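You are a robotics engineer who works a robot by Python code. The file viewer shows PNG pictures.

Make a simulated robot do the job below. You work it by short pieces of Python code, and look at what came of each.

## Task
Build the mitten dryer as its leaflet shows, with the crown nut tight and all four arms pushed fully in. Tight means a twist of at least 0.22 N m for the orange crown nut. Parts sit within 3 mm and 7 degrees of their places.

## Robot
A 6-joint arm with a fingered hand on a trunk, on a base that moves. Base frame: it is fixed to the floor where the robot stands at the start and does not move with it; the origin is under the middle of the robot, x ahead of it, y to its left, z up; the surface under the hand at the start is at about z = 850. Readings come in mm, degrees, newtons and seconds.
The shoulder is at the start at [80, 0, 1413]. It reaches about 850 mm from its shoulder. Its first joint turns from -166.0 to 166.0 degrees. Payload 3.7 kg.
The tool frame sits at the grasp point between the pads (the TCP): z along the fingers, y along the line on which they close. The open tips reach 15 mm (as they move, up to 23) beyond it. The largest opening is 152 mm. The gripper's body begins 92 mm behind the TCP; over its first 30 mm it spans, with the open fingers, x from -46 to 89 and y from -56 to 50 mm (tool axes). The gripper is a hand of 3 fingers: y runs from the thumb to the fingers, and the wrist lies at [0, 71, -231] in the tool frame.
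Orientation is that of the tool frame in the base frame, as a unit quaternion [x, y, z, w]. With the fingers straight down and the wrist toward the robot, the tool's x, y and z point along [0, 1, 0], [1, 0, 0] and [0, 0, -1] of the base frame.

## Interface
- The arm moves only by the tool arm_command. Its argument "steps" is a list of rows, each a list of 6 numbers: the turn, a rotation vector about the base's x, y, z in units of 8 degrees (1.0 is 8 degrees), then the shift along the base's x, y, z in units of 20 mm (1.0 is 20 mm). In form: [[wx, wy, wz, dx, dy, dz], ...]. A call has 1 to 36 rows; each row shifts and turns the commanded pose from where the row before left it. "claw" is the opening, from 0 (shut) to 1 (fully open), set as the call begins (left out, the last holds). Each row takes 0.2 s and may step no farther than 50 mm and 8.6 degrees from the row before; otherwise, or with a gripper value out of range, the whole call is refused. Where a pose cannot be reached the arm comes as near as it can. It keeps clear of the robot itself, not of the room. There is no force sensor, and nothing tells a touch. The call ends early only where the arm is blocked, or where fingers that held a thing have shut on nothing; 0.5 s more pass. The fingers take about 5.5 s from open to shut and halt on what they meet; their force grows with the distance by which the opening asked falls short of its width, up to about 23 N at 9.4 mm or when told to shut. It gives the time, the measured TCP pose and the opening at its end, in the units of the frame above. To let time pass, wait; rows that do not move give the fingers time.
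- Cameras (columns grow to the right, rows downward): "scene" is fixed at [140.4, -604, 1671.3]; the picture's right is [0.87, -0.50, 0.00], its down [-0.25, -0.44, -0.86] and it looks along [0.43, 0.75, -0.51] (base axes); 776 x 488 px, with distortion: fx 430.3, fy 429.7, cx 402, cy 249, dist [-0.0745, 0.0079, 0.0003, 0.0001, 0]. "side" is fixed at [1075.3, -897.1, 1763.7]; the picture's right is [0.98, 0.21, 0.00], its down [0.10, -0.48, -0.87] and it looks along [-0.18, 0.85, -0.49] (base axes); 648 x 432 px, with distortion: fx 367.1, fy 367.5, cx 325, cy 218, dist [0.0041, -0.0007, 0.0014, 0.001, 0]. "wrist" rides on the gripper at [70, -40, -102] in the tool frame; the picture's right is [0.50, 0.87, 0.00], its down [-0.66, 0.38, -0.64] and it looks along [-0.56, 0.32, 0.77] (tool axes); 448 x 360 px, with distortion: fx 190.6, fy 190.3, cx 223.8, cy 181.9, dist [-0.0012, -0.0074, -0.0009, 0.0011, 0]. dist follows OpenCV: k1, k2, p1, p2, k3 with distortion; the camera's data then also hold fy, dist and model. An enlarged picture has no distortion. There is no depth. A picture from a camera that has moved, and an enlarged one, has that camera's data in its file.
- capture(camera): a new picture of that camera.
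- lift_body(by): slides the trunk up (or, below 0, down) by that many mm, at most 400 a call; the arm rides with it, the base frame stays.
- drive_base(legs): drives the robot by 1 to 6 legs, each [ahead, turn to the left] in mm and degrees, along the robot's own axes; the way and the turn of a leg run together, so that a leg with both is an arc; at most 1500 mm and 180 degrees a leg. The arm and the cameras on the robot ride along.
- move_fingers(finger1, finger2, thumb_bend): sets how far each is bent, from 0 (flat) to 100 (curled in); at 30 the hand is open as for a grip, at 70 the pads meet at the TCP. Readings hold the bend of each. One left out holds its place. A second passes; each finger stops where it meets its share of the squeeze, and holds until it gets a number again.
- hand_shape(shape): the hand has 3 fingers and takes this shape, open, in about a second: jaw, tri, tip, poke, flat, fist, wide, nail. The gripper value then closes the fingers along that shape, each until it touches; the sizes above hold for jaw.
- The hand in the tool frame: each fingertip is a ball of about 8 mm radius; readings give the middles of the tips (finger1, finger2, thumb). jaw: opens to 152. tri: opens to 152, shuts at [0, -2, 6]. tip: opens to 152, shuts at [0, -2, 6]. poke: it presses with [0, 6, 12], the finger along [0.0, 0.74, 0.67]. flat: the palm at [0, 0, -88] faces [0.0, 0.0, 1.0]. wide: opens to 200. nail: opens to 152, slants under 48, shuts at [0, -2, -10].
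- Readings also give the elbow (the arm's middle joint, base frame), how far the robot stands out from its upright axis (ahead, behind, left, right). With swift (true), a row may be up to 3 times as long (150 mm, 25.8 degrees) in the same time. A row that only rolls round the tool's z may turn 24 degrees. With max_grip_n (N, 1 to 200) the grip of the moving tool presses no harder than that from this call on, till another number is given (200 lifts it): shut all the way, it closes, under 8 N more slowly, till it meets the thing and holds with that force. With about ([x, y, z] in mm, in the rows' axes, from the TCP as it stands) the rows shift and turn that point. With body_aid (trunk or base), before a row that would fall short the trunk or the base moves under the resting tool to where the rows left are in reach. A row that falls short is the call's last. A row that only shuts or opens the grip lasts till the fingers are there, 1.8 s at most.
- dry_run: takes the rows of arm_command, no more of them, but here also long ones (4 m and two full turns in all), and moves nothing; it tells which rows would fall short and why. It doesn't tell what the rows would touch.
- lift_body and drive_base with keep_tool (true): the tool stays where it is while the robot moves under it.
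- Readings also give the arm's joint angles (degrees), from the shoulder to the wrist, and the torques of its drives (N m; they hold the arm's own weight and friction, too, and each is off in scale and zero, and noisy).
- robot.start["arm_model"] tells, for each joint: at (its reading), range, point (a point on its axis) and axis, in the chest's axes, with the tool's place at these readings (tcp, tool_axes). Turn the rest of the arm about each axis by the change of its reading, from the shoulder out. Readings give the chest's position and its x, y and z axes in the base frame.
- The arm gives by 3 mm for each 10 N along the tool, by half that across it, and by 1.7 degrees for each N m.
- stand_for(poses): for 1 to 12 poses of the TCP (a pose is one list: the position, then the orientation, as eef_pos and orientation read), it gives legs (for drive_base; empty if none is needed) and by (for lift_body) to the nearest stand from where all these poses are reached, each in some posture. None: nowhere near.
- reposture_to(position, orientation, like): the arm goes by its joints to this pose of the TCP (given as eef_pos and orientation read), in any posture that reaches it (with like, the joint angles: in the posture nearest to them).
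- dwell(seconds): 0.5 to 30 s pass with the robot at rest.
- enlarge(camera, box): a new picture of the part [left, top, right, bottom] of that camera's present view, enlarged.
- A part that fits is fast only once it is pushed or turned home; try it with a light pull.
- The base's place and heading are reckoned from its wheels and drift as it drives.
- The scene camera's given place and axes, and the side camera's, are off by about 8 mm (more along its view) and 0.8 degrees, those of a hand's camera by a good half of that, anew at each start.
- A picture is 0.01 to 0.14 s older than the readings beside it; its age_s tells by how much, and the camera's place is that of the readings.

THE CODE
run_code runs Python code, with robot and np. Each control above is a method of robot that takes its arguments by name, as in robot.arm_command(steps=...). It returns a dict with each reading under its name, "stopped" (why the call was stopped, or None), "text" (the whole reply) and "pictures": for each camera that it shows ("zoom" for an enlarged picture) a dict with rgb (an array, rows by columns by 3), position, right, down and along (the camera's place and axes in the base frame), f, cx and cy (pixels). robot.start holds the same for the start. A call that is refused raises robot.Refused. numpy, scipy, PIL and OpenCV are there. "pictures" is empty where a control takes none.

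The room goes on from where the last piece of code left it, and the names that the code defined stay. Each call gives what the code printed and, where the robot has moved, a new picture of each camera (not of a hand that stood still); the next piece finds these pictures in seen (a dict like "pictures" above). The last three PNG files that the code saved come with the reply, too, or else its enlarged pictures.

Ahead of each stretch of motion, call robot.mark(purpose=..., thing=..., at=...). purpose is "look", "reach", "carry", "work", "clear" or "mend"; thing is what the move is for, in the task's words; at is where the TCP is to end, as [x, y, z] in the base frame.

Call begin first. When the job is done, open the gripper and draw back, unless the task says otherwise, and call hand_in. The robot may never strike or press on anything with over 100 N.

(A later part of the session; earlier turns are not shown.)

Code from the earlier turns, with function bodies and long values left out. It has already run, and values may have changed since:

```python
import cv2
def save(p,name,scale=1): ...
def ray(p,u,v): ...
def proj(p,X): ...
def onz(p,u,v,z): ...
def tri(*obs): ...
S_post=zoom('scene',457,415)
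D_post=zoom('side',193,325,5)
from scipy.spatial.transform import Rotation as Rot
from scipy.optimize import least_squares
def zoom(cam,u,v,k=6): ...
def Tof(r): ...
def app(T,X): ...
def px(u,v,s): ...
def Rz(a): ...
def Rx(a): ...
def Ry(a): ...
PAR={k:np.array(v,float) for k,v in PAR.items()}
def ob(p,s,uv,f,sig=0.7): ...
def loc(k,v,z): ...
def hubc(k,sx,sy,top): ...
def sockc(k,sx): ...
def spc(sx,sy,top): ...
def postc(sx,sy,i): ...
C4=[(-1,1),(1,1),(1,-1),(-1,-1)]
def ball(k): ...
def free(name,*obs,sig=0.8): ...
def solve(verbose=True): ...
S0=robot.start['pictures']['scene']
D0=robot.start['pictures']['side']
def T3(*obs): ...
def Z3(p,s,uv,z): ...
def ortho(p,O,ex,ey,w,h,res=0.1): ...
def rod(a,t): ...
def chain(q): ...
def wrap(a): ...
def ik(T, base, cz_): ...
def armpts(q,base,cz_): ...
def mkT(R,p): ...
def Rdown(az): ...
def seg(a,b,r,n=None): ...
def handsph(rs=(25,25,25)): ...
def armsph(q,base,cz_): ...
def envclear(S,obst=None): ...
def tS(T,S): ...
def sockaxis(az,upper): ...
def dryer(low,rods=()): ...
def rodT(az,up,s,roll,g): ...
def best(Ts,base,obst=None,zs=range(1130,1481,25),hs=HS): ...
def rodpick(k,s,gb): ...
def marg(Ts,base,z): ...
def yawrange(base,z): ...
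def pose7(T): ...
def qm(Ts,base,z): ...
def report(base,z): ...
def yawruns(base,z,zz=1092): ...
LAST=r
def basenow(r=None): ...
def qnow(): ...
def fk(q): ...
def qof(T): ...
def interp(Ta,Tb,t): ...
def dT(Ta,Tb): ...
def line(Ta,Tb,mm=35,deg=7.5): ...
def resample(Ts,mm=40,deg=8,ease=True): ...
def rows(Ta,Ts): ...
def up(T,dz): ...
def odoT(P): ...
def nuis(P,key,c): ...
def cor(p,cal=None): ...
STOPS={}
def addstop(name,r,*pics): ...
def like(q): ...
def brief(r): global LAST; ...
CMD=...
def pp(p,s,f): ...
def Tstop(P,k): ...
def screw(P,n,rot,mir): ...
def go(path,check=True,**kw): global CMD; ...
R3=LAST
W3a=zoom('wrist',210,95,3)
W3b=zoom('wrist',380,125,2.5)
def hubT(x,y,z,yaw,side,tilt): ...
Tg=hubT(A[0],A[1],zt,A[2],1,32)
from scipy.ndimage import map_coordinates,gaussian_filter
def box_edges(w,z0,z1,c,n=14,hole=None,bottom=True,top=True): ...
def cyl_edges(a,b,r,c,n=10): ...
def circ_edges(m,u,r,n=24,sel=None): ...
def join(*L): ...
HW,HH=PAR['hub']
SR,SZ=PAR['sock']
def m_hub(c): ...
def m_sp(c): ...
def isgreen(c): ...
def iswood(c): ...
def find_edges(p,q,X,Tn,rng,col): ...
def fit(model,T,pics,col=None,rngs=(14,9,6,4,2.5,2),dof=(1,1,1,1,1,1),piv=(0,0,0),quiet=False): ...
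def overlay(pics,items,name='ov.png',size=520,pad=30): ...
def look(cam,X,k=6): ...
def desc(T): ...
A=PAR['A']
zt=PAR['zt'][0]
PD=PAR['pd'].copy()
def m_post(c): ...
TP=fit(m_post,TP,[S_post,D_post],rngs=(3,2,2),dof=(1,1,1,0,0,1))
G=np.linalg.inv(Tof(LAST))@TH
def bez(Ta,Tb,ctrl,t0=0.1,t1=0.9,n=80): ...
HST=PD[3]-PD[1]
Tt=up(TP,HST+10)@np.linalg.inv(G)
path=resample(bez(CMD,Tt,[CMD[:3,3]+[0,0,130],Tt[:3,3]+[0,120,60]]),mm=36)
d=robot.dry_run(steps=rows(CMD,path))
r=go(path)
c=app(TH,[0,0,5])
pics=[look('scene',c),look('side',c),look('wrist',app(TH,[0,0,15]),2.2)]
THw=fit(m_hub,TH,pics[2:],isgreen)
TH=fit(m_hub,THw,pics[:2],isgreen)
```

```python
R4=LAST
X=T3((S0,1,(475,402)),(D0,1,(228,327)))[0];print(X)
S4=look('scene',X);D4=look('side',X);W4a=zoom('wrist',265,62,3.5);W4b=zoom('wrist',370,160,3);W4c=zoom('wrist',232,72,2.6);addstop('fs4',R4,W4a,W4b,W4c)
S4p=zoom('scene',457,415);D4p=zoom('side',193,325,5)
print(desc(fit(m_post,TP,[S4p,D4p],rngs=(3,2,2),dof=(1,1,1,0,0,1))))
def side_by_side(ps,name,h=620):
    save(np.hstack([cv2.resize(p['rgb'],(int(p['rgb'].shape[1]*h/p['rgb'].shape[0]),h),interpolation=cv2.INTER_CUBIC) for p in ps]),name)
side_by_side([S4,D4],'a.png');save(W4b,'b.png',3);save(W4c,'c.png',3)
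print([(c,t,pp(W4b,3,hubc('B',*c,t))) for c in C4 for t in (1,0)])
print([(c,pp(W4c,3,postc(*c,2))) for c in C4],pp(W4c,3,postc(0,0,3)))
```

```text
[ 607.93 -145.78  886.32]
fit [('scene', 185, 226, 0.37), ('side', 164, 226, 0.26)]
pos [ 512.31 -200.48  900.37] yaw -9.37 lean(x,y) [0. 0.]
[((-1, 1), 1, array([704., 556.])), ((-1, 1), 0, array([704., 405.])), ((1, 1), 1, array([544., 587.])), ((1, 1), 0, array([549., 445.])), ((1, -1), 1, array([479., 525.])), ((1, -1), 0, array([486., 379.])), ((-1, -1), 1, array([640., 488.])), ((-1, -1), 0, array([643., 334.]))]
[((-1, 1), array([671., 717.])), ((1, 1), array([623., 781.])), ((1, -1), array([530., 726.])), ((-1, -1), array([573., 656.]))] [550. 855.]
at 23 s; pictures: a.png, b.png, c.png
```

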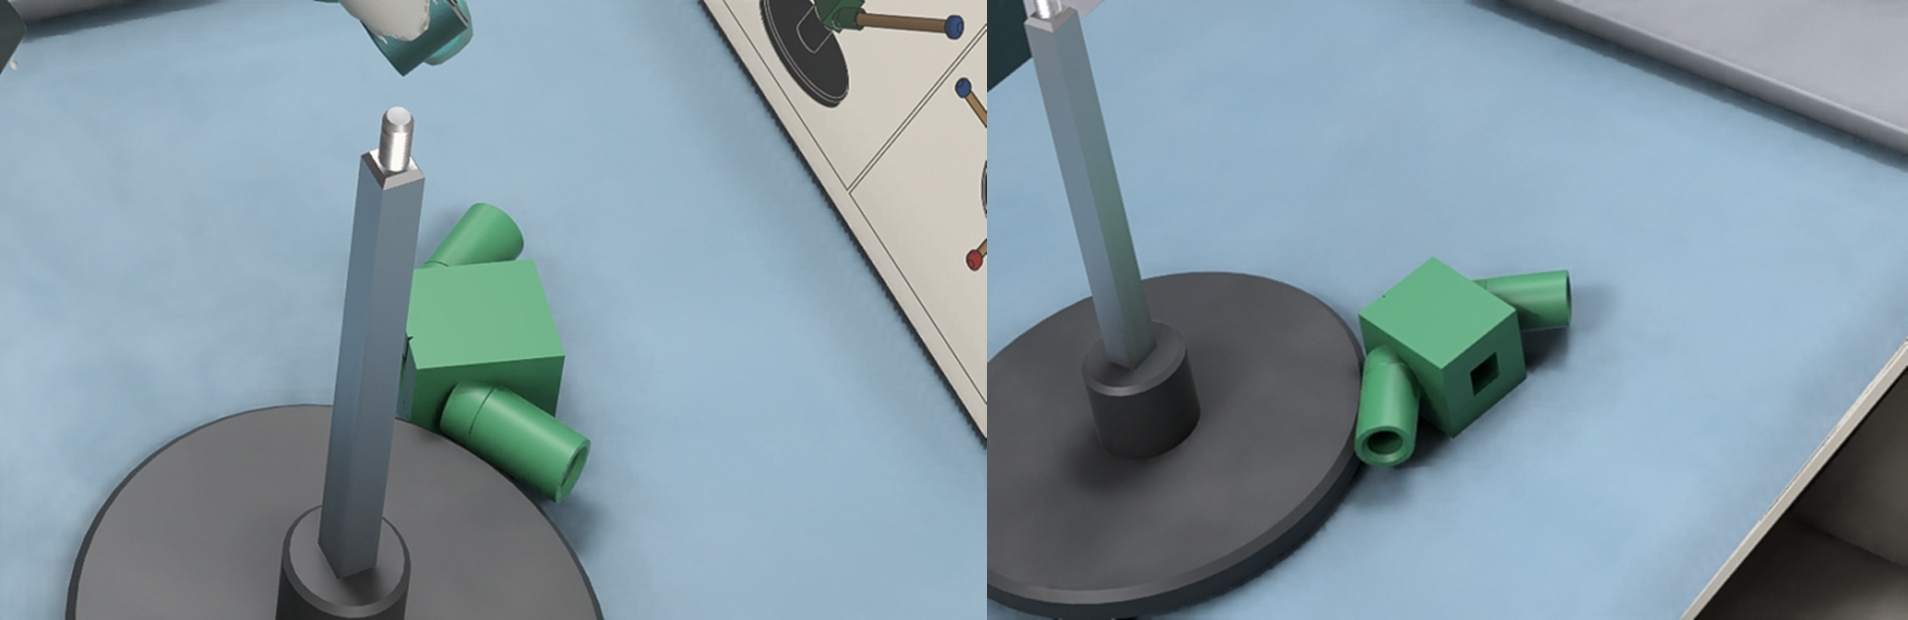

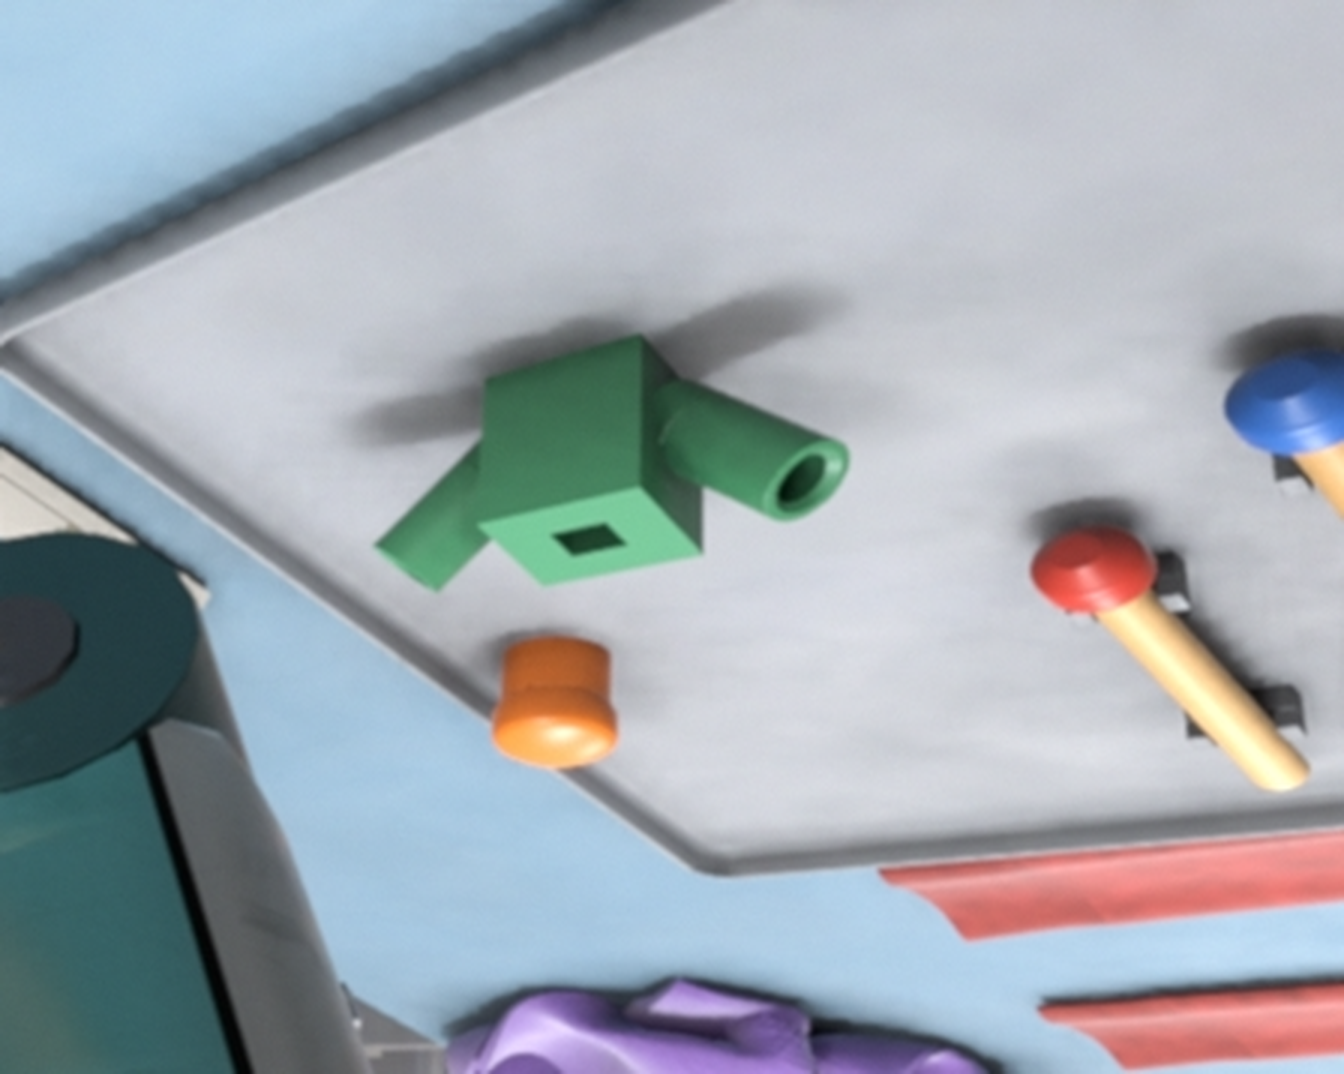

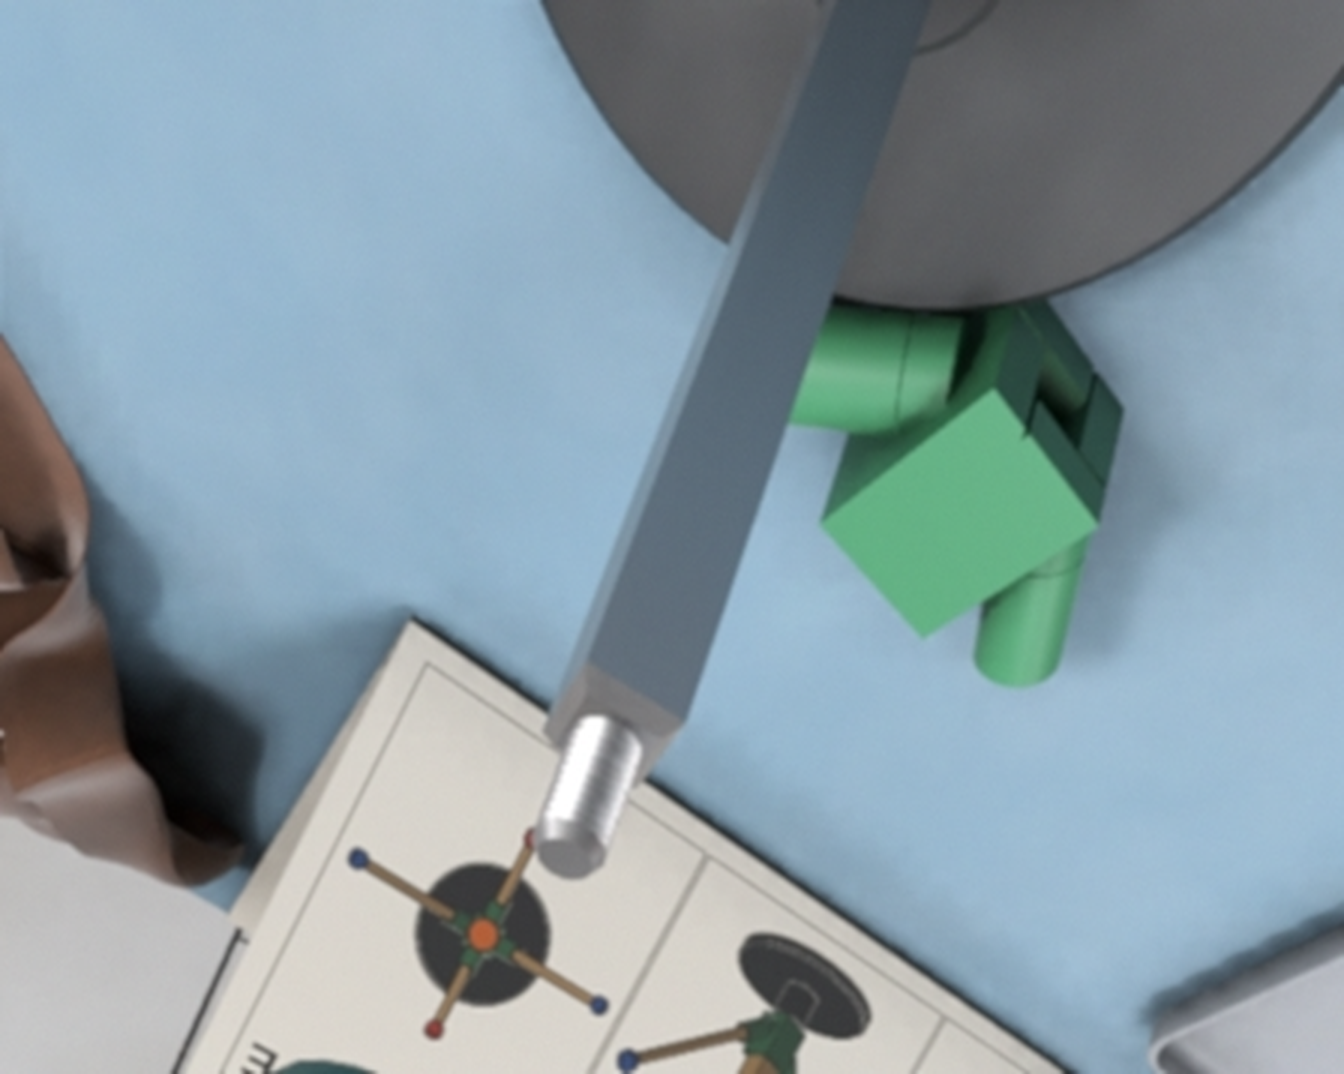

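```python
for c,t,uv in [((-1,1),1,(703,553)),((1,1),1,(543,586)),((1,-1),1,(477,524)),((1,-1),0,(485,380)),((-1,-1),1,(639,486)),((-1,-1),0,(642,333))]: ob(W4b,3,uv,hubc('B',*c,t))
for c,i,uv in [((-1,1),2,(687,721)),((1,-1),2,(545,734)),((-1,-1),2,(589,664)),((0,0),3,(569,859))]: ob(W4c,3,uv,postc(*c,i))
solve();print([PAR[k] for k in STOPS])
HW,HH=PAR['hub'];SR,SZ=PAR['sock'];PD=PAR['pd'].copy();PD[0]=11.8;zt=PAR['zt'][0];B=PAR['B'];SP=PAR['SP']
TP=fit(m_post,mkT(Rz(PAR['post'][2]),[*PAR['post'][:2],PD[1]]),[S_post,D_post,S4p,D4p],rngs=(3,2,2),dof=(1,1,1,0,0,1));print(desc(TP))
PX,PY,ZC=TP[:3,3];PYAW=np.degrees(np.arctan2(TP[1,0],TP[0,0]))
cs=np.array([Z3(W4c,3,uv,886) for uv in [(993,388),(1100,523),(923,638),(820,522)]]);print(cs)
zh=(cs[2]+cs[3]-cs[0]-cs[1]);zh/=np.linalg.norm(zh);yh=np.array([0,0,1.])
TA=mkT(np.stack([np.cross(yh,zh),yh,zh],1),(cs[0]+cs[1])/2-[0,0,18])
TA=fit(m_hub,TA,[S4,D4,W4a],isgreen,rngs=(6,4,2.5,2));print(TA,np.degrees(np.arctan2(TA[1,2],TA[0,2])));overlay([S4,D4,W4a],[(m_hub,TA)])
# tool in hub frame for the lying grasp: tool y=-zh, tool z=-yh
def lyingG(sw=0):
    R=np.stack([np.cross([0,0,-1.],[0,-1.,0]),[0,0,-1.],[0,-1.,0]],1);R=Rz(sw)@R;return mkT(R,np.array([0,0,15.])-R@[0,0,6])
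print('pick',qof(TA@lyingG()),qof(up(TA@lyingG(),60)))
for k in range(4):
    print(round(PYAW+90*k),[ik(mkT(Rz(PYAW+90*k),[PX,PY,z])@lyingG(),*basenow()) for z in (1085,1015)])
```

```text
scene [ -6.06  -2.02 -12.16  -0.47   0.4   -0.18] +- [1.68 1.04 1.51 0.04 0.08 0.05]
side [-6.81  7.55 -4.28 -0.21  0.14 -0.32] +- [2.41 1.56 2.07 0.05 0.08 0.06]
wrist [ 4.69 -0.24 -4.91 -0.39 -0.23  0.08] +- [0.47 0.54 0.55 0.05 0.06 0.06]
zt [853.68] +- [0.67]
hub [35.78 45.53] +- [0.09 0.14]
sock [44.53 42.  ] +- [0.18 0.23]
A [516.93  95.64 -18.47] +- [0.49 0.48 0.15]
B [687.67 140.8  -18.8 ] +- [0.49 0.46 0.2 ]
sp [25.97 69.57] +- [0.08 0.18]
SP [481.16 212.57  43.43] +- [0.42 0.45 0.18]
post [ 512.77 -199.35   -9.32] +- [0.71 0.61 0.63]
pd [  11.68  900.22 1056.69 1074.85] +- [0.11 0.83 0.75 0.75]
zb [867.43] +- [0.67]
b1 [500.28 255.17] +- [0.51 0.62]
r1 [562.93 294.95] +- [0.42 0.51]
b2 [596.59 228.83] +- [0.46 0.51]
r2 [659.35 268.64] +- [0.46 0.51]
odo [ 9.93 -0.32 -0.32] +- [0.6  0.83 0.08]
rms 0.5572538463097866 [(46, array([ 0.4, -2.2]))]
[array([ 0.1 , -0.14, -0.17,  0.04, -0.01,  0.05]), array([-0.23,  0.08, -0.01, -0.01, -0.02, -0.07]), array([ 0.63,  1.38,  0.02,  0.05,  0.02, -0.03]), array([-0.24, -0.54,  0.18,  0.11,  0.01,  0.05])]
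fit [('scene', 189, 226, 0.3), ('side', 163, 226, 0.26), ('scene', 186, 226, 0.38), ('side', 171, 226, 0.26)]
pos [ 512.5  -199.3   900.41] yaw -9.44 lean(x,y) [0. 0.]
[[ 575.02 -152.54  886.  ]
 [ 589.03 -119.74  886.  ]
 [ 631.14 -138.41  886.  ]
 [ 616.26 -171.08  886.  ]]
fit [('scene', 41, 150, 1.01), ('side', 157, 194, 0.28), ('wrist', 93, 150, 0.3)]
[[   0.41   -0.      0.91  582.85]
 [   0.91   -0.     -0.41 -135.86]
 [   0.      1.      0.    867.54]
 [   0.      0.      0.      1.  ]] -24.03316016593636
pick (array([ 48.96,  41.84,  38.69,  21.84, -44.95, 145.63]), np.float64(14.391586205206977)) (array([ 48.96,  39.04,  57.4 ,  17.68, -59.94, 152.39]), np.float64(19.605951826198236))
-9 [[(array([  33.44,   25.37,   52.41, -134.41,  -81.07,  -65.7 ]), np.float64(29.58824451468476)), (array([ 33.44,  25.37,  52.41,  45.59,  81.07, 114.3 ]), np.float64(-26.06950594799494))], []]
81 [[(array([ 79.34,  26.71,  50.08, 133.98, -82.94,  66.14]), np.float64(30.02485971742408)), (array([  79.34,   26.71,   50.08,  -46.02,   82.94, -113.86]), np.float64(-27.94270640815688))], []]
171 [[], []]
261 [[], []]
at 23 s; pictures: ov.png
```

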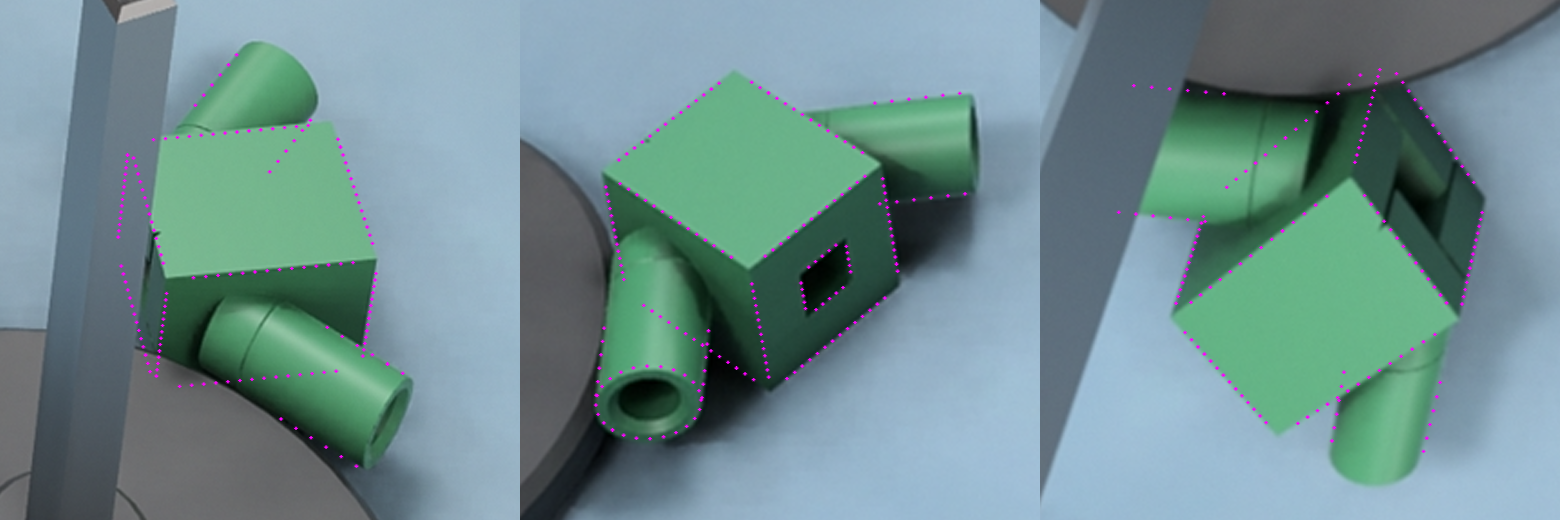

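```python
CMD=Tof(LAST)
def hubT(x,y,z,yaw,side,tilt):
    R=Rz(yaw)@Ry(-tilt)@Rdown(90*side);return mkT(R,np.array([x,y,z+27])-R@[0,-21,6.5])
Tg=hubT(B[0],B[1],zt,B[2],1,30)
robot.mark(purpose='reach',thing='lower green hub',at=[float(x) for x in Tg[:3,3]])
Tp=up(Tg,np.array([0,0,30])+5*Tg[:3,1])
path=resample(bez(CMD,Tp,[CMD[:3,3]+[50,110,10],Tp[:3,3]+[0,0,120]]),mm=42)+[up(Tg,np.array([0,0,dz])+dy*Tg[:3,1]) for dz,dy in ((17,5),(7,4),(1.5,2),(0,0))]
print([round(qof(T)[1]) for T in path])
r=robot.move_fingers(finger1=69.5,finger2=69.5,thumb_bend=41);brief(r)
r=go(path,max_grip_n=12)
TB=mkT(Rz(B[2]),[B[0],B[1],zt]);c=app(TB,[0,0,25])
pics=[look('scene',c),look('side',c),look('wrist',c,2.7)]
THw=fit(m_hub,TB,pics[2:],isgreen);print(desc(THw));TH=fit(m_hub,TB,pics[:2],isgreen,rngs=(5,3,2));print(desc(TH))
print('tips in hub',app(np.linalg.inv(THw)@Tof(LAST),LAST['fingertips']))
overlay(pics,[(m_hub,TH)])
```

```text
[24, 22, 20, 19, 18, 18, 17, 17, 17, 17, 18, 21, 24, 26, 28, 30, 31, 31]
t 24.0 stopped None pos [512.7, -183.9, 1122.5] err [ 0.9  0.2 -1.9] [0. 0. 0.] w 51.9 bend [69.0, 69.0, 45.0] tips [[9.1, 4.9, 6.3], [-8.9, 5.4, 6.1], [0.2, -61.0, 7.3]] 
  q [60.2, 32.7, 0.0, 105.9, -6.4, -89.0, -130.1] tau [0.54, 16.31, -0.73, 7.63, 0.04, 0.81, 0.16] chest [111.3, 259.8, 1411.7]
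t 28.0 stopped None pos [690.6, 160.7, 882.4] err [-0.76 -1.03 -3.9 ] [ 0.03 -0.08 -0.02] w 53.9 bend [69.0, 69.0, 42.0] tips [[9.1, 4.9, 6.3], [-8.9, 5.4, 6.1], [0.6, -62.5, 6.7]] 
  q [0.8, 20.3, 0.0, 72.7, -47.5, -83.3, -58.1] tau [-0.42, 13.68, -0.63, 7.05, -0.86, 0.21, 0.14] chest [111.2, 259.9, 1411.7]
fit [('wrist', 128, 166, 0.27)]
pos [685.79 139.99 854.01] yaw -18.70 lean(x,y) [ 0.66 -0.06]
fit [('scene', 106, 194, 0.22), ('side', 158, 194, 0.27)]
pos [687.52 141.08 853.87] yaw -18.47 lean(x,y) [ 0.03 -0.28]
tips in hub [[ -7.    26.02  18.38]
 [  8.38  26.46  27.74]
 [  0.38 -41.41  22.13]]
at 28 s; pictures: scene, wrist, side, ov.png
```

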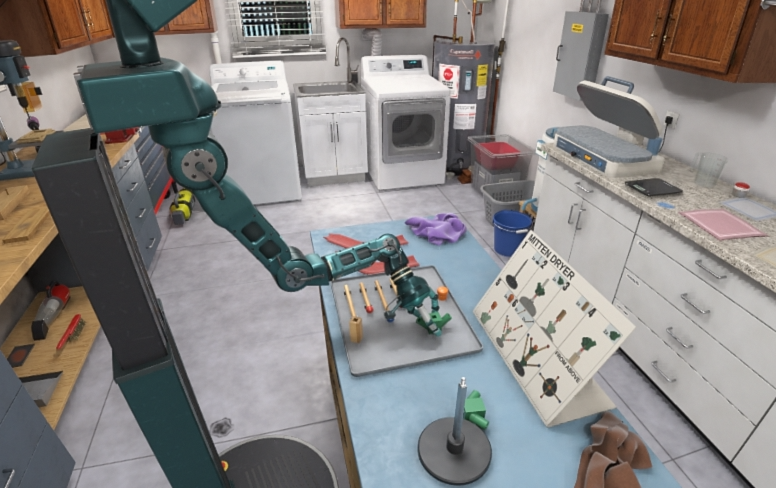

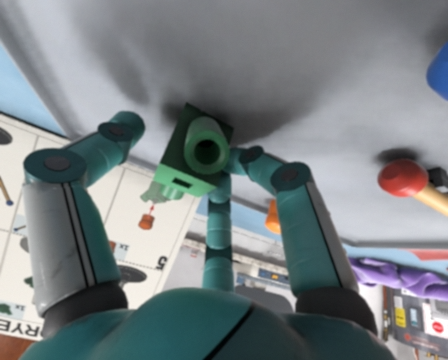

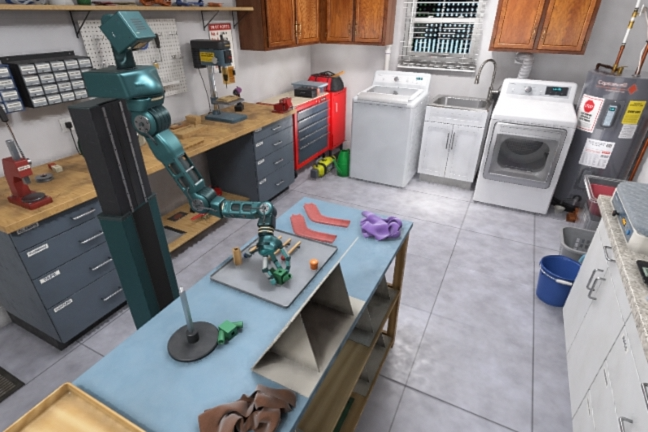

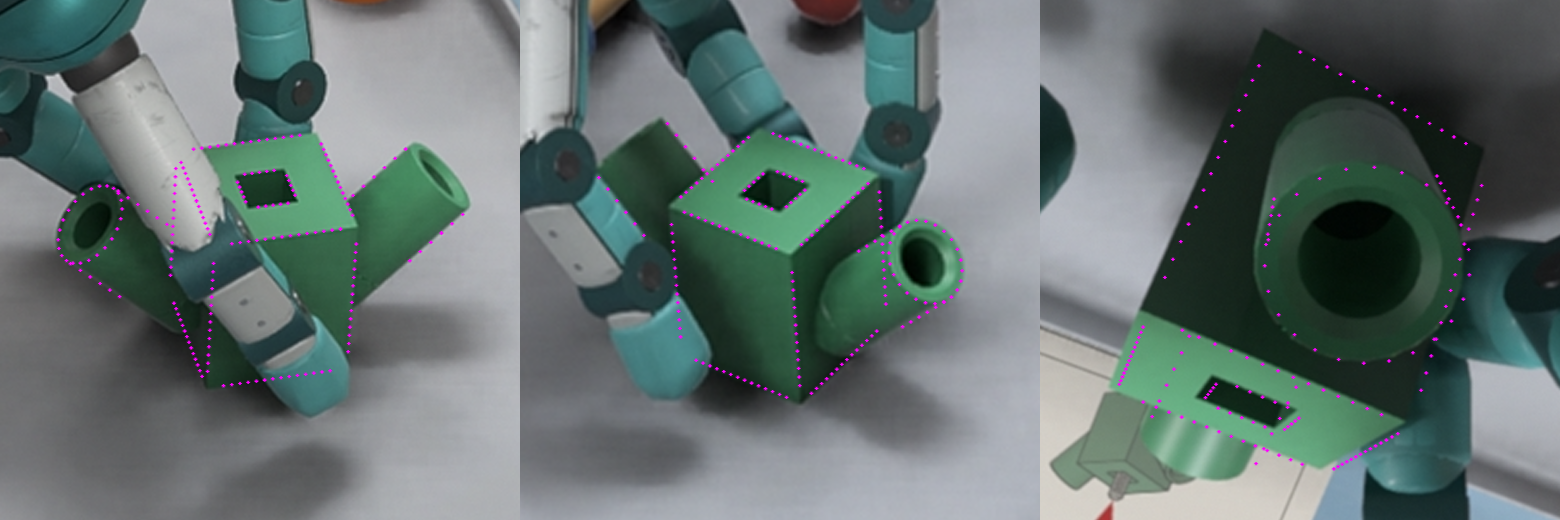

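```python
r=robot.move_fingers(thumb_bend=56);brief(r)
CMD=Tof(LAST)
robot.mark(purpose='carry',thing='lower green hub',at=[float(x) for x in hubT(PX,PY,ZC,PYAW,1,30)[:3,3]])
r=go([CMD,up(CMD,2),up(CMD,6),up(CMD,10)])
def inhand(model,T,col,k=2.5,ctr=(0,0,22),fixed=True,extra=(),**kw):
    c=app(T,ctr);pics=[look('scene',c),look('side',c),look('wrist',c,k)]
    Tw=fit(model,T,pics[2:],col,**kw);print('wrist',desc(Tw));G=np.linalg.inv(Tof(LAST))@Tw
    Tf=fit(model,Tw,pics[:2],col,rngs=(9,6,4,2.5,2),**{k:v for k,v in kw.items() if k!='rngs'});print('fixed',desc(Tf))
    print('tips in part',app(np.linalg.inv(G),LAST['fingertips']).round(1).tolist())
    overlay(pics,[(model,Tf)]+list(extra));return G,Tw,Tf,pics
G,Tw,Tf,pics=inhand(m_hub,up(THw@mkT(np.eye(3),[0,3,0]),9),isgreen)
```

```text
t 29.2 stopped None pos [690.6, 160.8, 882.5] err [-0.76 -0.93 -3.8 ] [ 0.03 -0.08 -0.02] w 33.5 bend [68.0, 68.0, 53.0] tips [[10.1, 5.9, 7.0], [-10.3, 5.4, 6.2], [0.1, -42.4, 6.9]] 
  q [0.7, 20.2, 0.0, 72.8, -47.5, -83.4, -58.1] tau [0.38, 13.43, -0.29, 7.2, -0.65, 0.21, 0.16] chest [111.2, 259.9, 1411.7]
t 30.4 stopped None pos [691.4, 161.8, 893.0] err [0.8 1.  0.5] [-0.09  0.13 -0.03] w 33.3 bend [68.0, 69.0, 54.0] tips [[10.1, 5.9, 7.0], [-9.2, 6.5, 6.7], [0.1, -42.4, 6.9]] 
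  q [0.7, 20.1, 0.0, 75.3, -47.3, -85.0, -59.9] tau [1.17, 14.77, -0.93, 7.33, -0.97, 0.29, 0.21] chest [111.3, 260.0, 1411.7]
fit [('wrist', 145, 194, 0.37)]
wrist pos [687.6  142.78 863.4 ] yaw -18.76 lean(x,y) [-1.02 -0.2 ]
fit [('scene', 124, 194, 0.25), ('side', 157, 194, 0.24)]
fixed pos [688.71 143.71 863.88] yaw -18.68 lean(x,y) [-1.31  0.3 ]
tips in part [[-7.5, 25.3, 18.4], [9.3, 26.0, 28.0], [1.2, -23.0, 23.8]]
at 30 s; pictures: scene, wrist, side, ov.png
```

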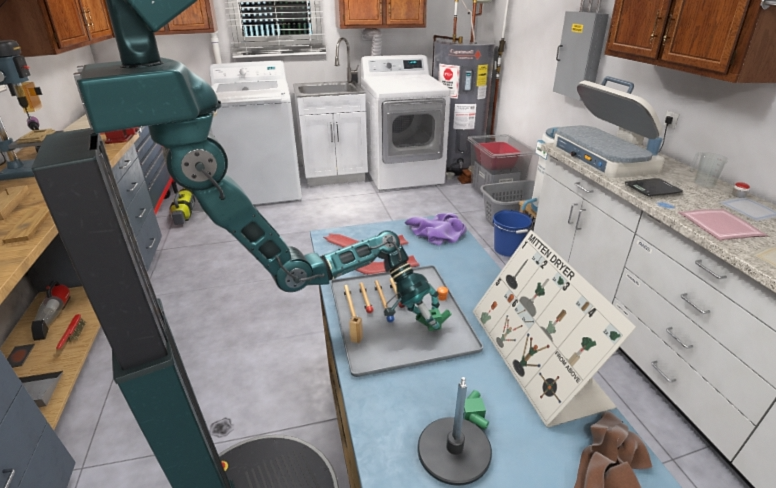

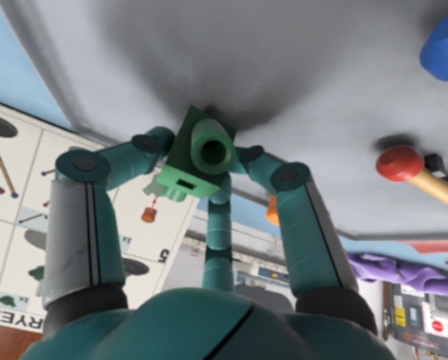

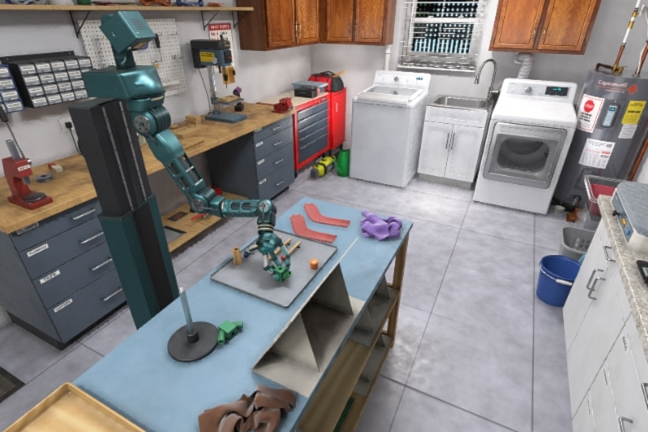

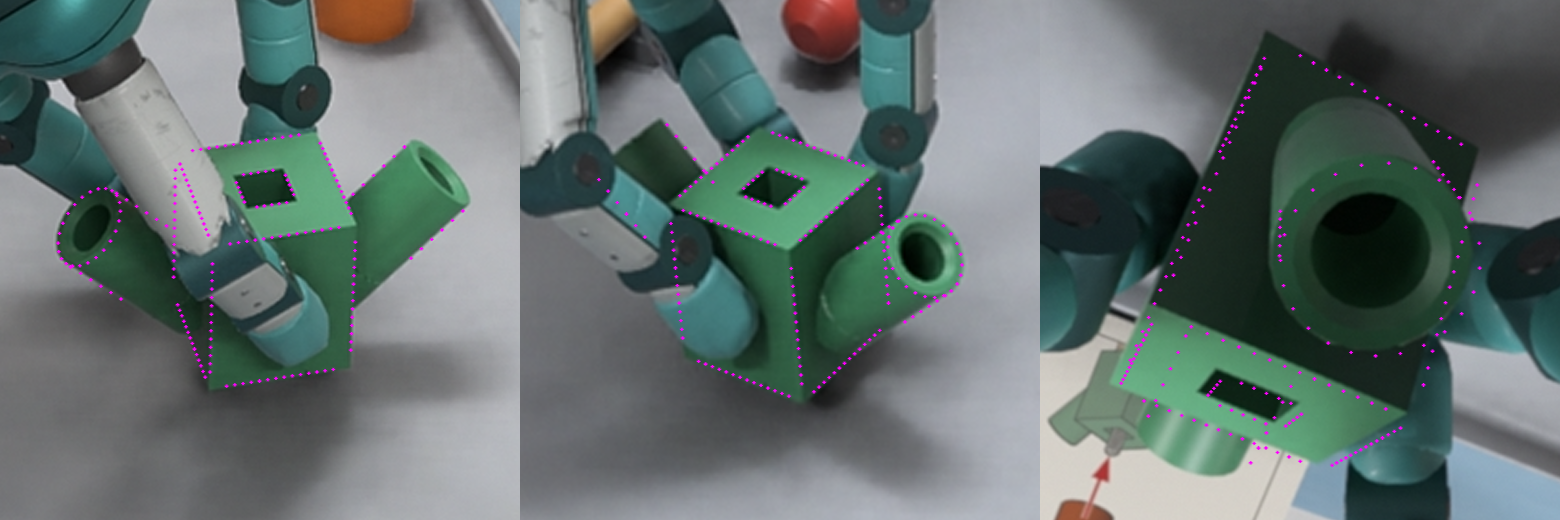

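```python
HST=PD[3]-PD[1];G1=G
Tt=up(TP,HST+12)@np.linalg.inv(G)
path=resample(bez(CMD,Tt,[CMD[:3,3]+[-20,-60,45],[540,-20,900],Tt[:3,3]+[10,130,90]]),mm=33)
for T in path: print((T@G)[:3,3],round(qof(T)[1]))
r=go(path[:6])
G,Tw,Tf,pics=inhand(m_hub,Tof(LAST)@G,isgreen)
print(dT(G1,G))
```

```text
[682.77 131.9  869.25] 30
[672.05 113.1  878.21] 30
[655.14  88.89 888.43] 30
[637.38  65.84 899.74] 31
[619.86  43.95 913.41] 31
[603.23  23.23 929.73] 31
[587.88   3.62 948.51] 30
[574.02 -15.05 969.31] 29
[561.66 -33.07 991.6 ] 27
[ 550.77  -50.85 1014.84] 24
[ 541.24  -68.98 1038.42] 21
[ 532.96  -88.28 1061.56] 18
[ 525.83 -110.08 1082.75] 16
[ 519.89 -136.29 1098.47] 16
[ 515.5  -166.74 1101.32] 18
[ 513.37 -188.64 1093.51] 22
[ 512.5  -199.3  1087.04] 25
t 32.2 stopped None pos [606.2, 41.1, 956.7] err [-0.03 -1.31 -2.61] [-0.08 -0.2  -0.08] w 33.3 bend [68.0, 69.0, 54.0] tips [[10.1, 5.9, 7.0], [-9.2, 6.5, 6.7], [0.1, -42.4, 6.9]] 
  q [21.4, 9.8, 0.0, 104.3, -38.2, -83.1, -89.1] tau [-0.53, 11.71, -0.86, 6.99, -0.64, 0.6, 0.11] chest [111.4, 259.9, 1411.7]
fit [('wrist', 146, 194, 0.29)]
wrist pos [603.52  22.71 927.09] yaw -16.34 lean(x,y) [-0.97  0.07]
fit [('scene', 125, 194, 0.3), ('side', 153, 194, 0.23)]
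fixed pos [604.4   23.49 927.88] yaw -16.28 lean(x,y) [-1.56  0.46]
tips in part [[-7.6, 24.3, 18.5], [9.2, 25.0, 28.2], [1.2, -23.9, 23.8]]
(array([ 0.29, -0.01,  0.05]), array([0.02, 0.86, 0.04]))
at 32 s; pictures: scene, wrist, side, ov.png
```

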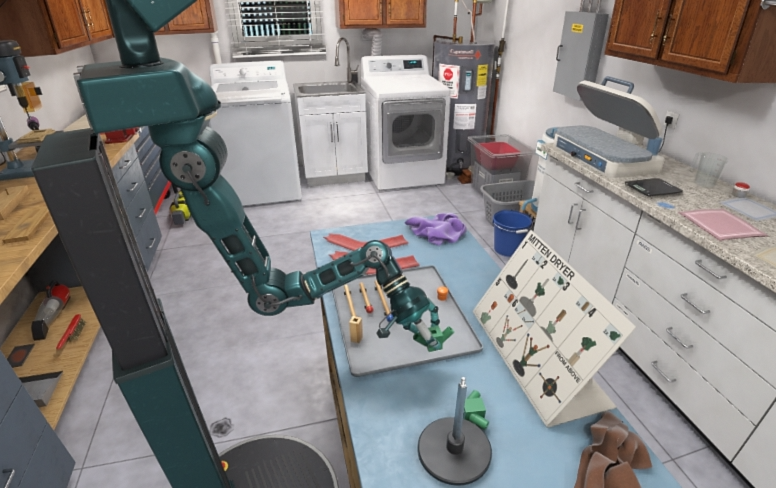

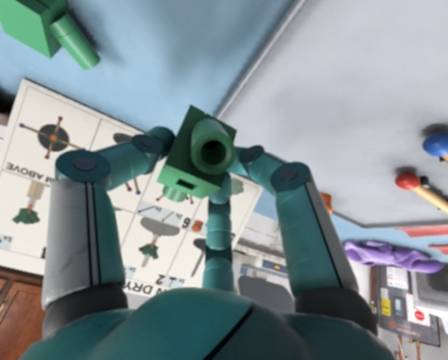

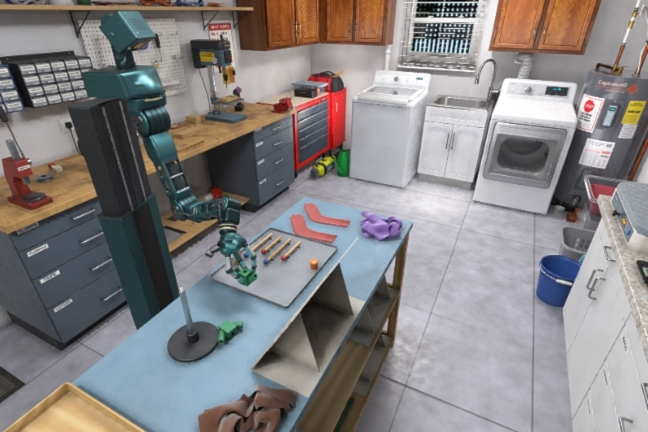

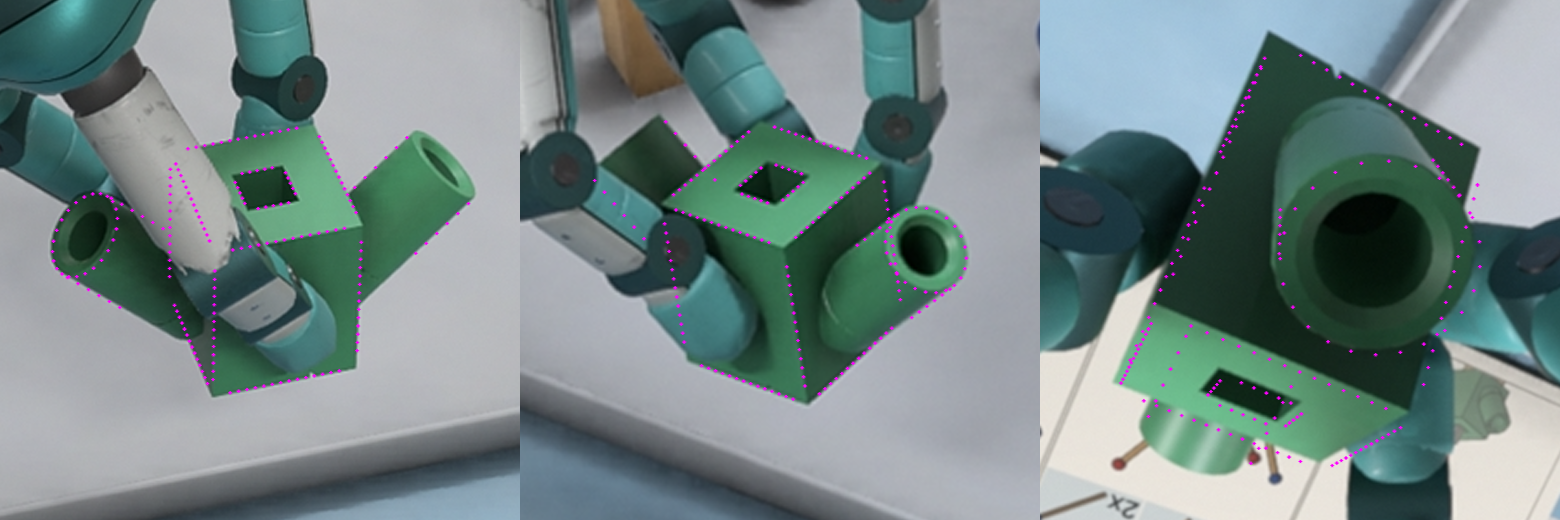

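```python
def look(cam,X,k=6):
    global LAST
    if cam=='wrist':
        r=robot.capture(camera='wrist');p=r['pictures']['wrist'];p['cam']='wrist'
        if 'chest position' in r: LAST=r
    else: p={'scene':S0,'side':D0}[cam]
    u,v=proj(cor(p),X)[0];return zoom(cam,float(u),float(v),k)
rc=robot.capture(camera='wrist');print(rc['text'],rc['pictures']['wrist']['position'])
if 'eef_pos' in rc: LAST=rc
CMD=Tof(LAST);Gf=np.linalg.inv(CMD)@Tf
Tt=up(TP,HST+8)@np.linalg.inv(Gf)
pth=[CMD]+[interp(T,T@G1@np.linalg.inv(Gf),(i+1)/10) for i,T in enumerate(path[6:-1])]+[Tt]
r=go(resample(pth,mm=33))
G,Tw,Tf,pics=inhand(m_hub,Tof(LAST)@G,isgreen,k=2.2,ctr=(0,0,10),extra=[(m_post,TP)]);print(desc(TP),LAST['eef_pos'])
```

```text
taken [ 487.3   34.  1011.9]
t 35.0 stopped None pos [515.3, -179.7, 1116.8] err [2.31 2.03 4.86] [-0.    0.27 -0.12] w 33.3 bend [68.0, 69.0, 54.0] tips [[10.1, 5.9, 7.0], [-9.2, 6.5, 6.7], [0.1, -42.4, 6.9]] 
  q [58.2, 33.9, 0.0, 104.1, -9.7, -91.1, -131.6] tau [0.57, 16.66, -0.26, 7.42, -0.13, 0.76, 0.14] chest [111.4, 259.6, 1411.7]
fit [('wrist', 146, 194, 0.28)]
wrist pos [ 513.93 -198.29 1086.3 ] yaw -9.49 lean(x,y) [ 0.93 -0.16]
fit [('scene', 112, 194, 0.35), ('side', 143, 194, 0.27)]
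fixed pos [ 514.5  -198.25 1087.68] yaw -9.62 lean(x,y) [ 0.42 -0.  ]
tips in part [[-7.6, 24.4, 19.4], [9.1, 25.1, 29.1], [1.0, -23.9, 24.6]]
pos [ 512.5  -199.3   900.41] yaw -9.44 lean(x,y) [0. 0.] [515.3, -179.7, 1116.8]
at 35 s; pictures: scene, wrist, side, ov.png
```

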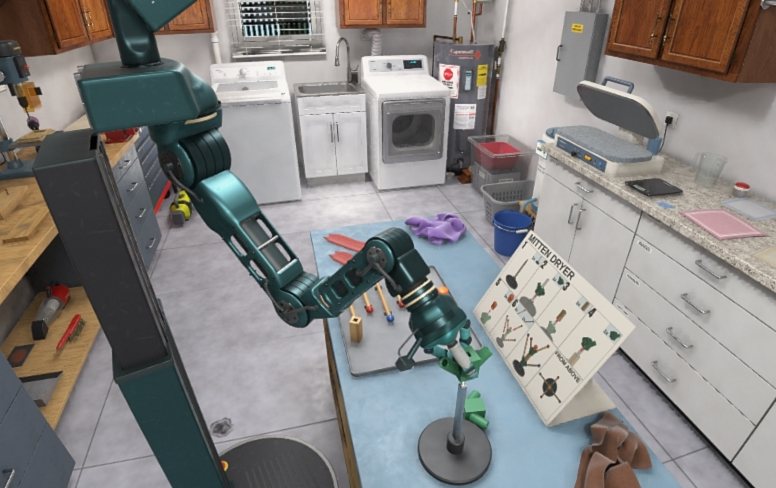

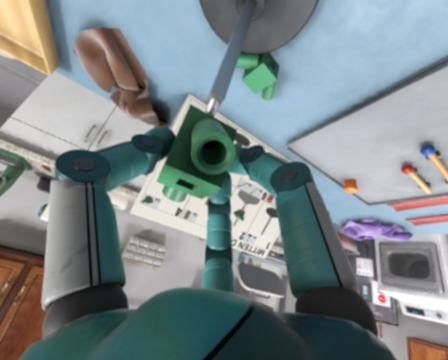

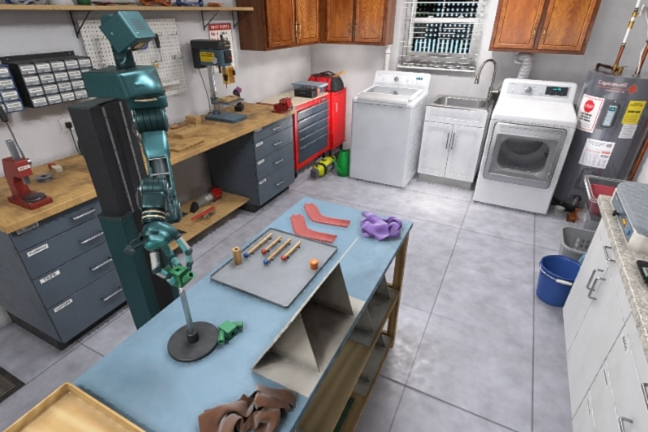

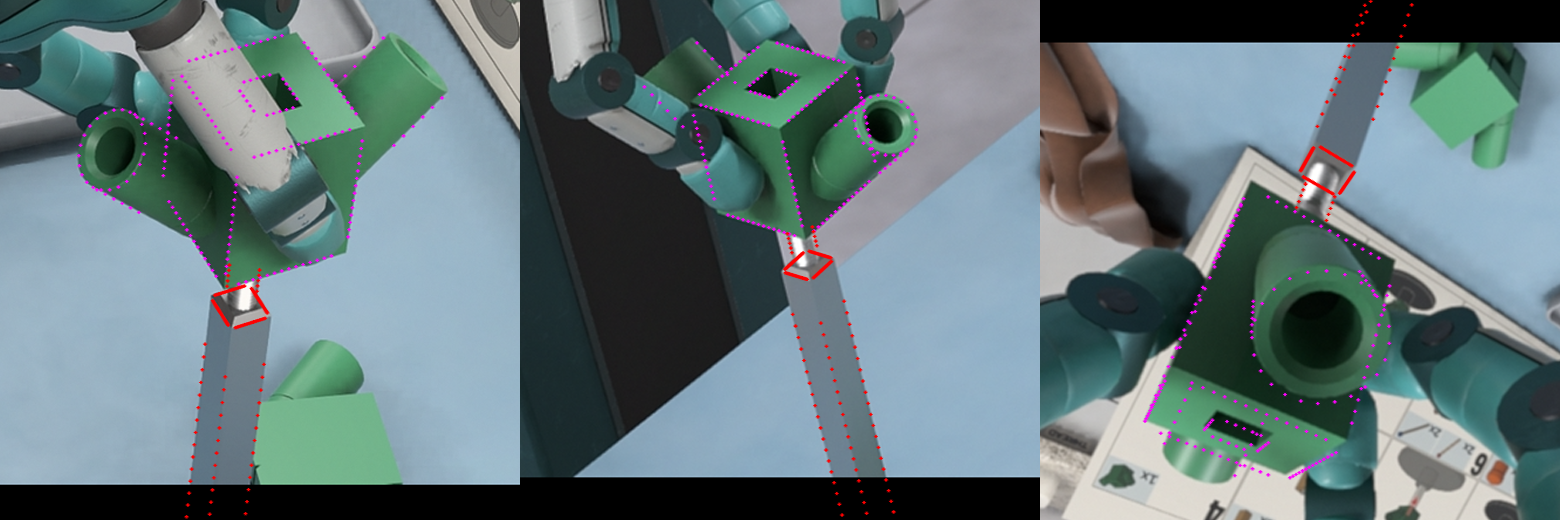

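```python
def relpath(Tnow,Twant,mm=6,hold=1,deg=4):
    # part now at Tnow, wanted at Twant: same rigid motion applied to the commanded pose
    Gc=np.linalg.inv(CMD)@Tnow
    p=[T@np.linalg.inv(Gc) for T in line(Tnow,Twant,mm,deg)];return p+[p[-1]]*hold
def mixR(Tf,Tw,a=.5):
    T=interp(Tf,Tw,a);T[:3,3]=Tf[:3,3]+(Tf[:3,:3]-T[:3,:3])@[0,0,25];return T
Tn=mixR(Tf,Tw,.3)
r=go(relpath(Tn,up(TP,[0.2,0.3,HST-6]),7))
G,Tw,Tf,pics=inhand(m_hub,Tof(LAST)@G,isgreen,k=2.2,ctr=(0,0,10),extra=[(m_post,TP)]);print(desc(TP))
```

```text
t 36.1 stopped None pos [510.9, -181.2, 1096.2] err [-0.07  1.29  2.93] [-0.22  0.39  0.15] w 33.3 bend [68.0, 69.0, 54.0] tips [[10.1, 5.9, 7.0], [-9.2, 6.5, 6.7], [0.1, -42.4, 6.9]] 
  q [59.1, 31.3, 0.0, 103.4, -8.6, -87.3, -131.7] tau [-1.09, 17.6, -0.35, 6.49, -0.11, 0.75, 0.11] chest [111.4, 259.6, 1411.7]
fit [('wrist', 145, 194, 0.31)]
wrist pos [ 510.42 -199.72 1066.48] yaw -9.08 lean(x,y) [ 0.59 -0.04]
fit [('scene', 114, 194, 0.21), ('side', 144, 194, 0.25)]
fixed pos [ 510.53 -199.66 1066.99] yaw -9.36 lean(x,y) [0.   0.32]
tips in part [[-8.1, 24.2, 18.6], [8.6, 24.8, 28.3], [0.5, -24.1, 23.9]]
pos [ 512.5  -199.3   900.41] yaw -9.44 lean(x,y) [0. 0.]
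at 36 s; pictures: scene, wrist, side, ov.png
```

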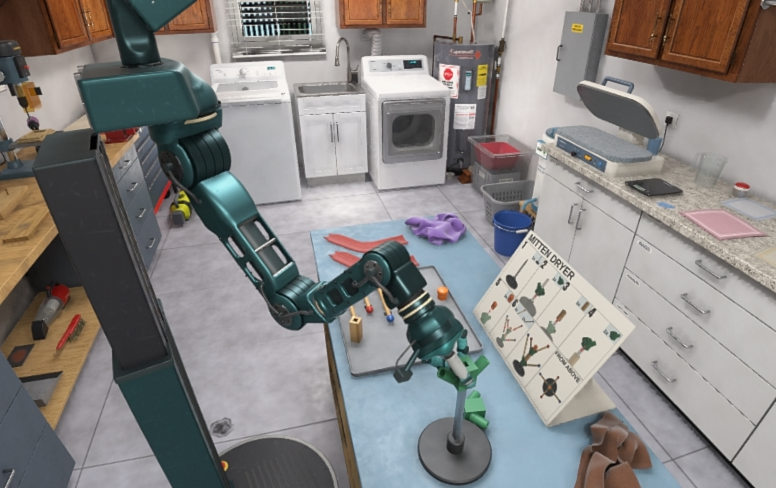

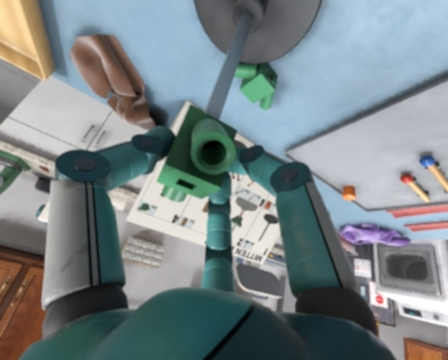

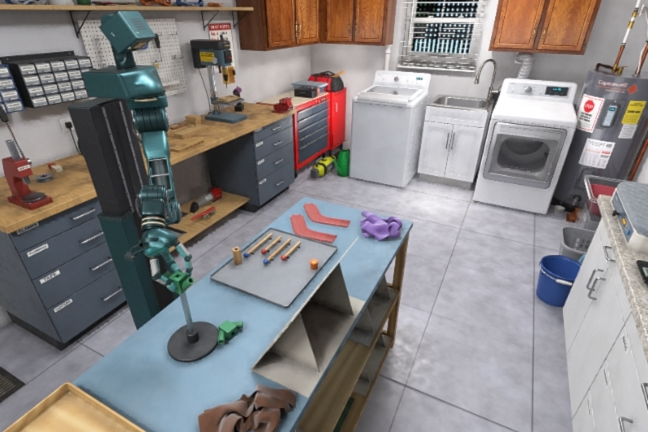

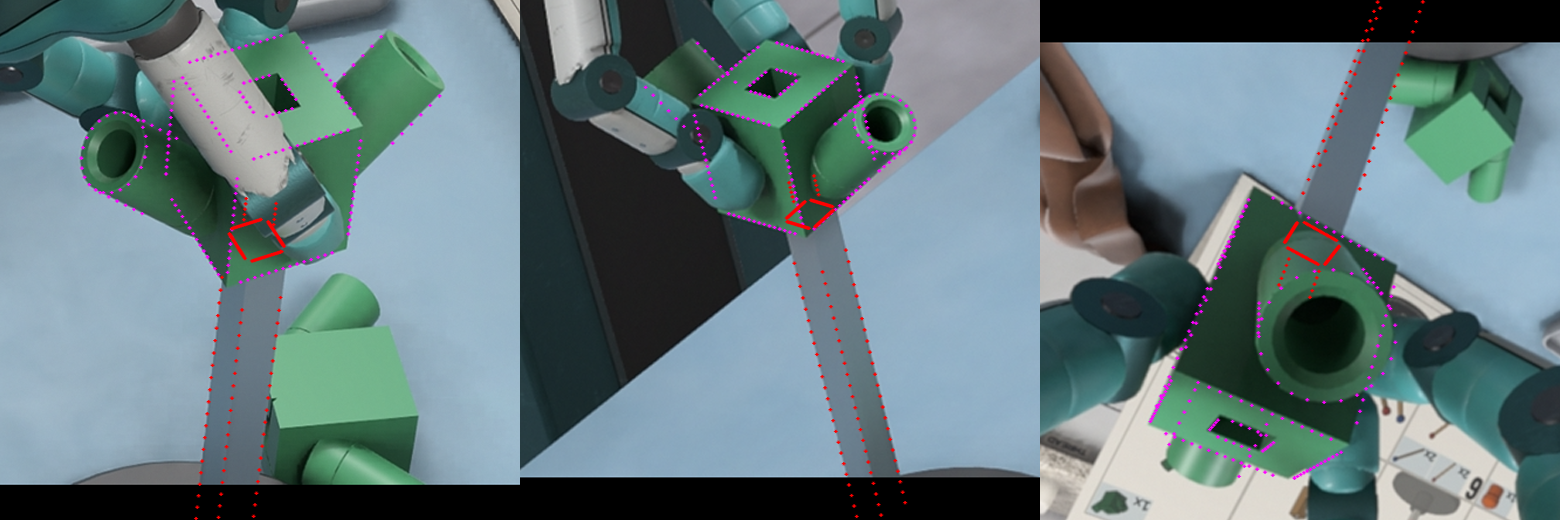

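```python
T1=up(CMD,[1.8,0.3,-6]);T2=up(T1,-21)
r=go(line(CMD,T1,3.5)+line(T1,T2,3.5))
G,Tw,Tf,pics=inhand(m_hub,Tof(LAST)@G,isgreen,k=2.2,ctr=(0,0,10),extra=[(m_post,TP)]);print(desc(TP))
```

```text
t 38.1 stopped None pos [513.1, -179.8, 1069.7] err [0.33 2.39 3.43] [0.27 0.24 0.04] w 33.3 bend [68.0, 69.0, 53.0] tips [[9.1, 4.7, 7.1], [-9.2, 6.5, 6.7], [0.1, -42.4, 6.9]] 
  q [58.8, 29.1, 0.0, 100.9, -8.7, -82.8, -130.5] tau [-0.71, 16.04, -0.64, 7.32, 0.62, 0.47, 0.18] chest [111.1, 259.5, 1411.7]
fit [('wrist', 147, 194, 0.3)]
wrist pos [ 511.73 -199.19 1041.32] yaw -9.40 lean(x,y) [ 0.56 -0.27]
fit [('scene', 113, 194, 0.24), ('side', 146, 194, 0.3)]
fixed pos [ 513.05 -199.22 1040.87] yaw -9.66 lean(x,y) [0.34 0.19]
tips in part [[-6.6, 24.1, 17.7], [9.2, 26.0, 26.9], [1.3, -23.0, 22.3]]
pos [ 512.5  -199.3   900.41] yaw -9.44 lean(x,y) [0. 0.]
at 38 s; pictures: scene, wrist, side, ov.png
```

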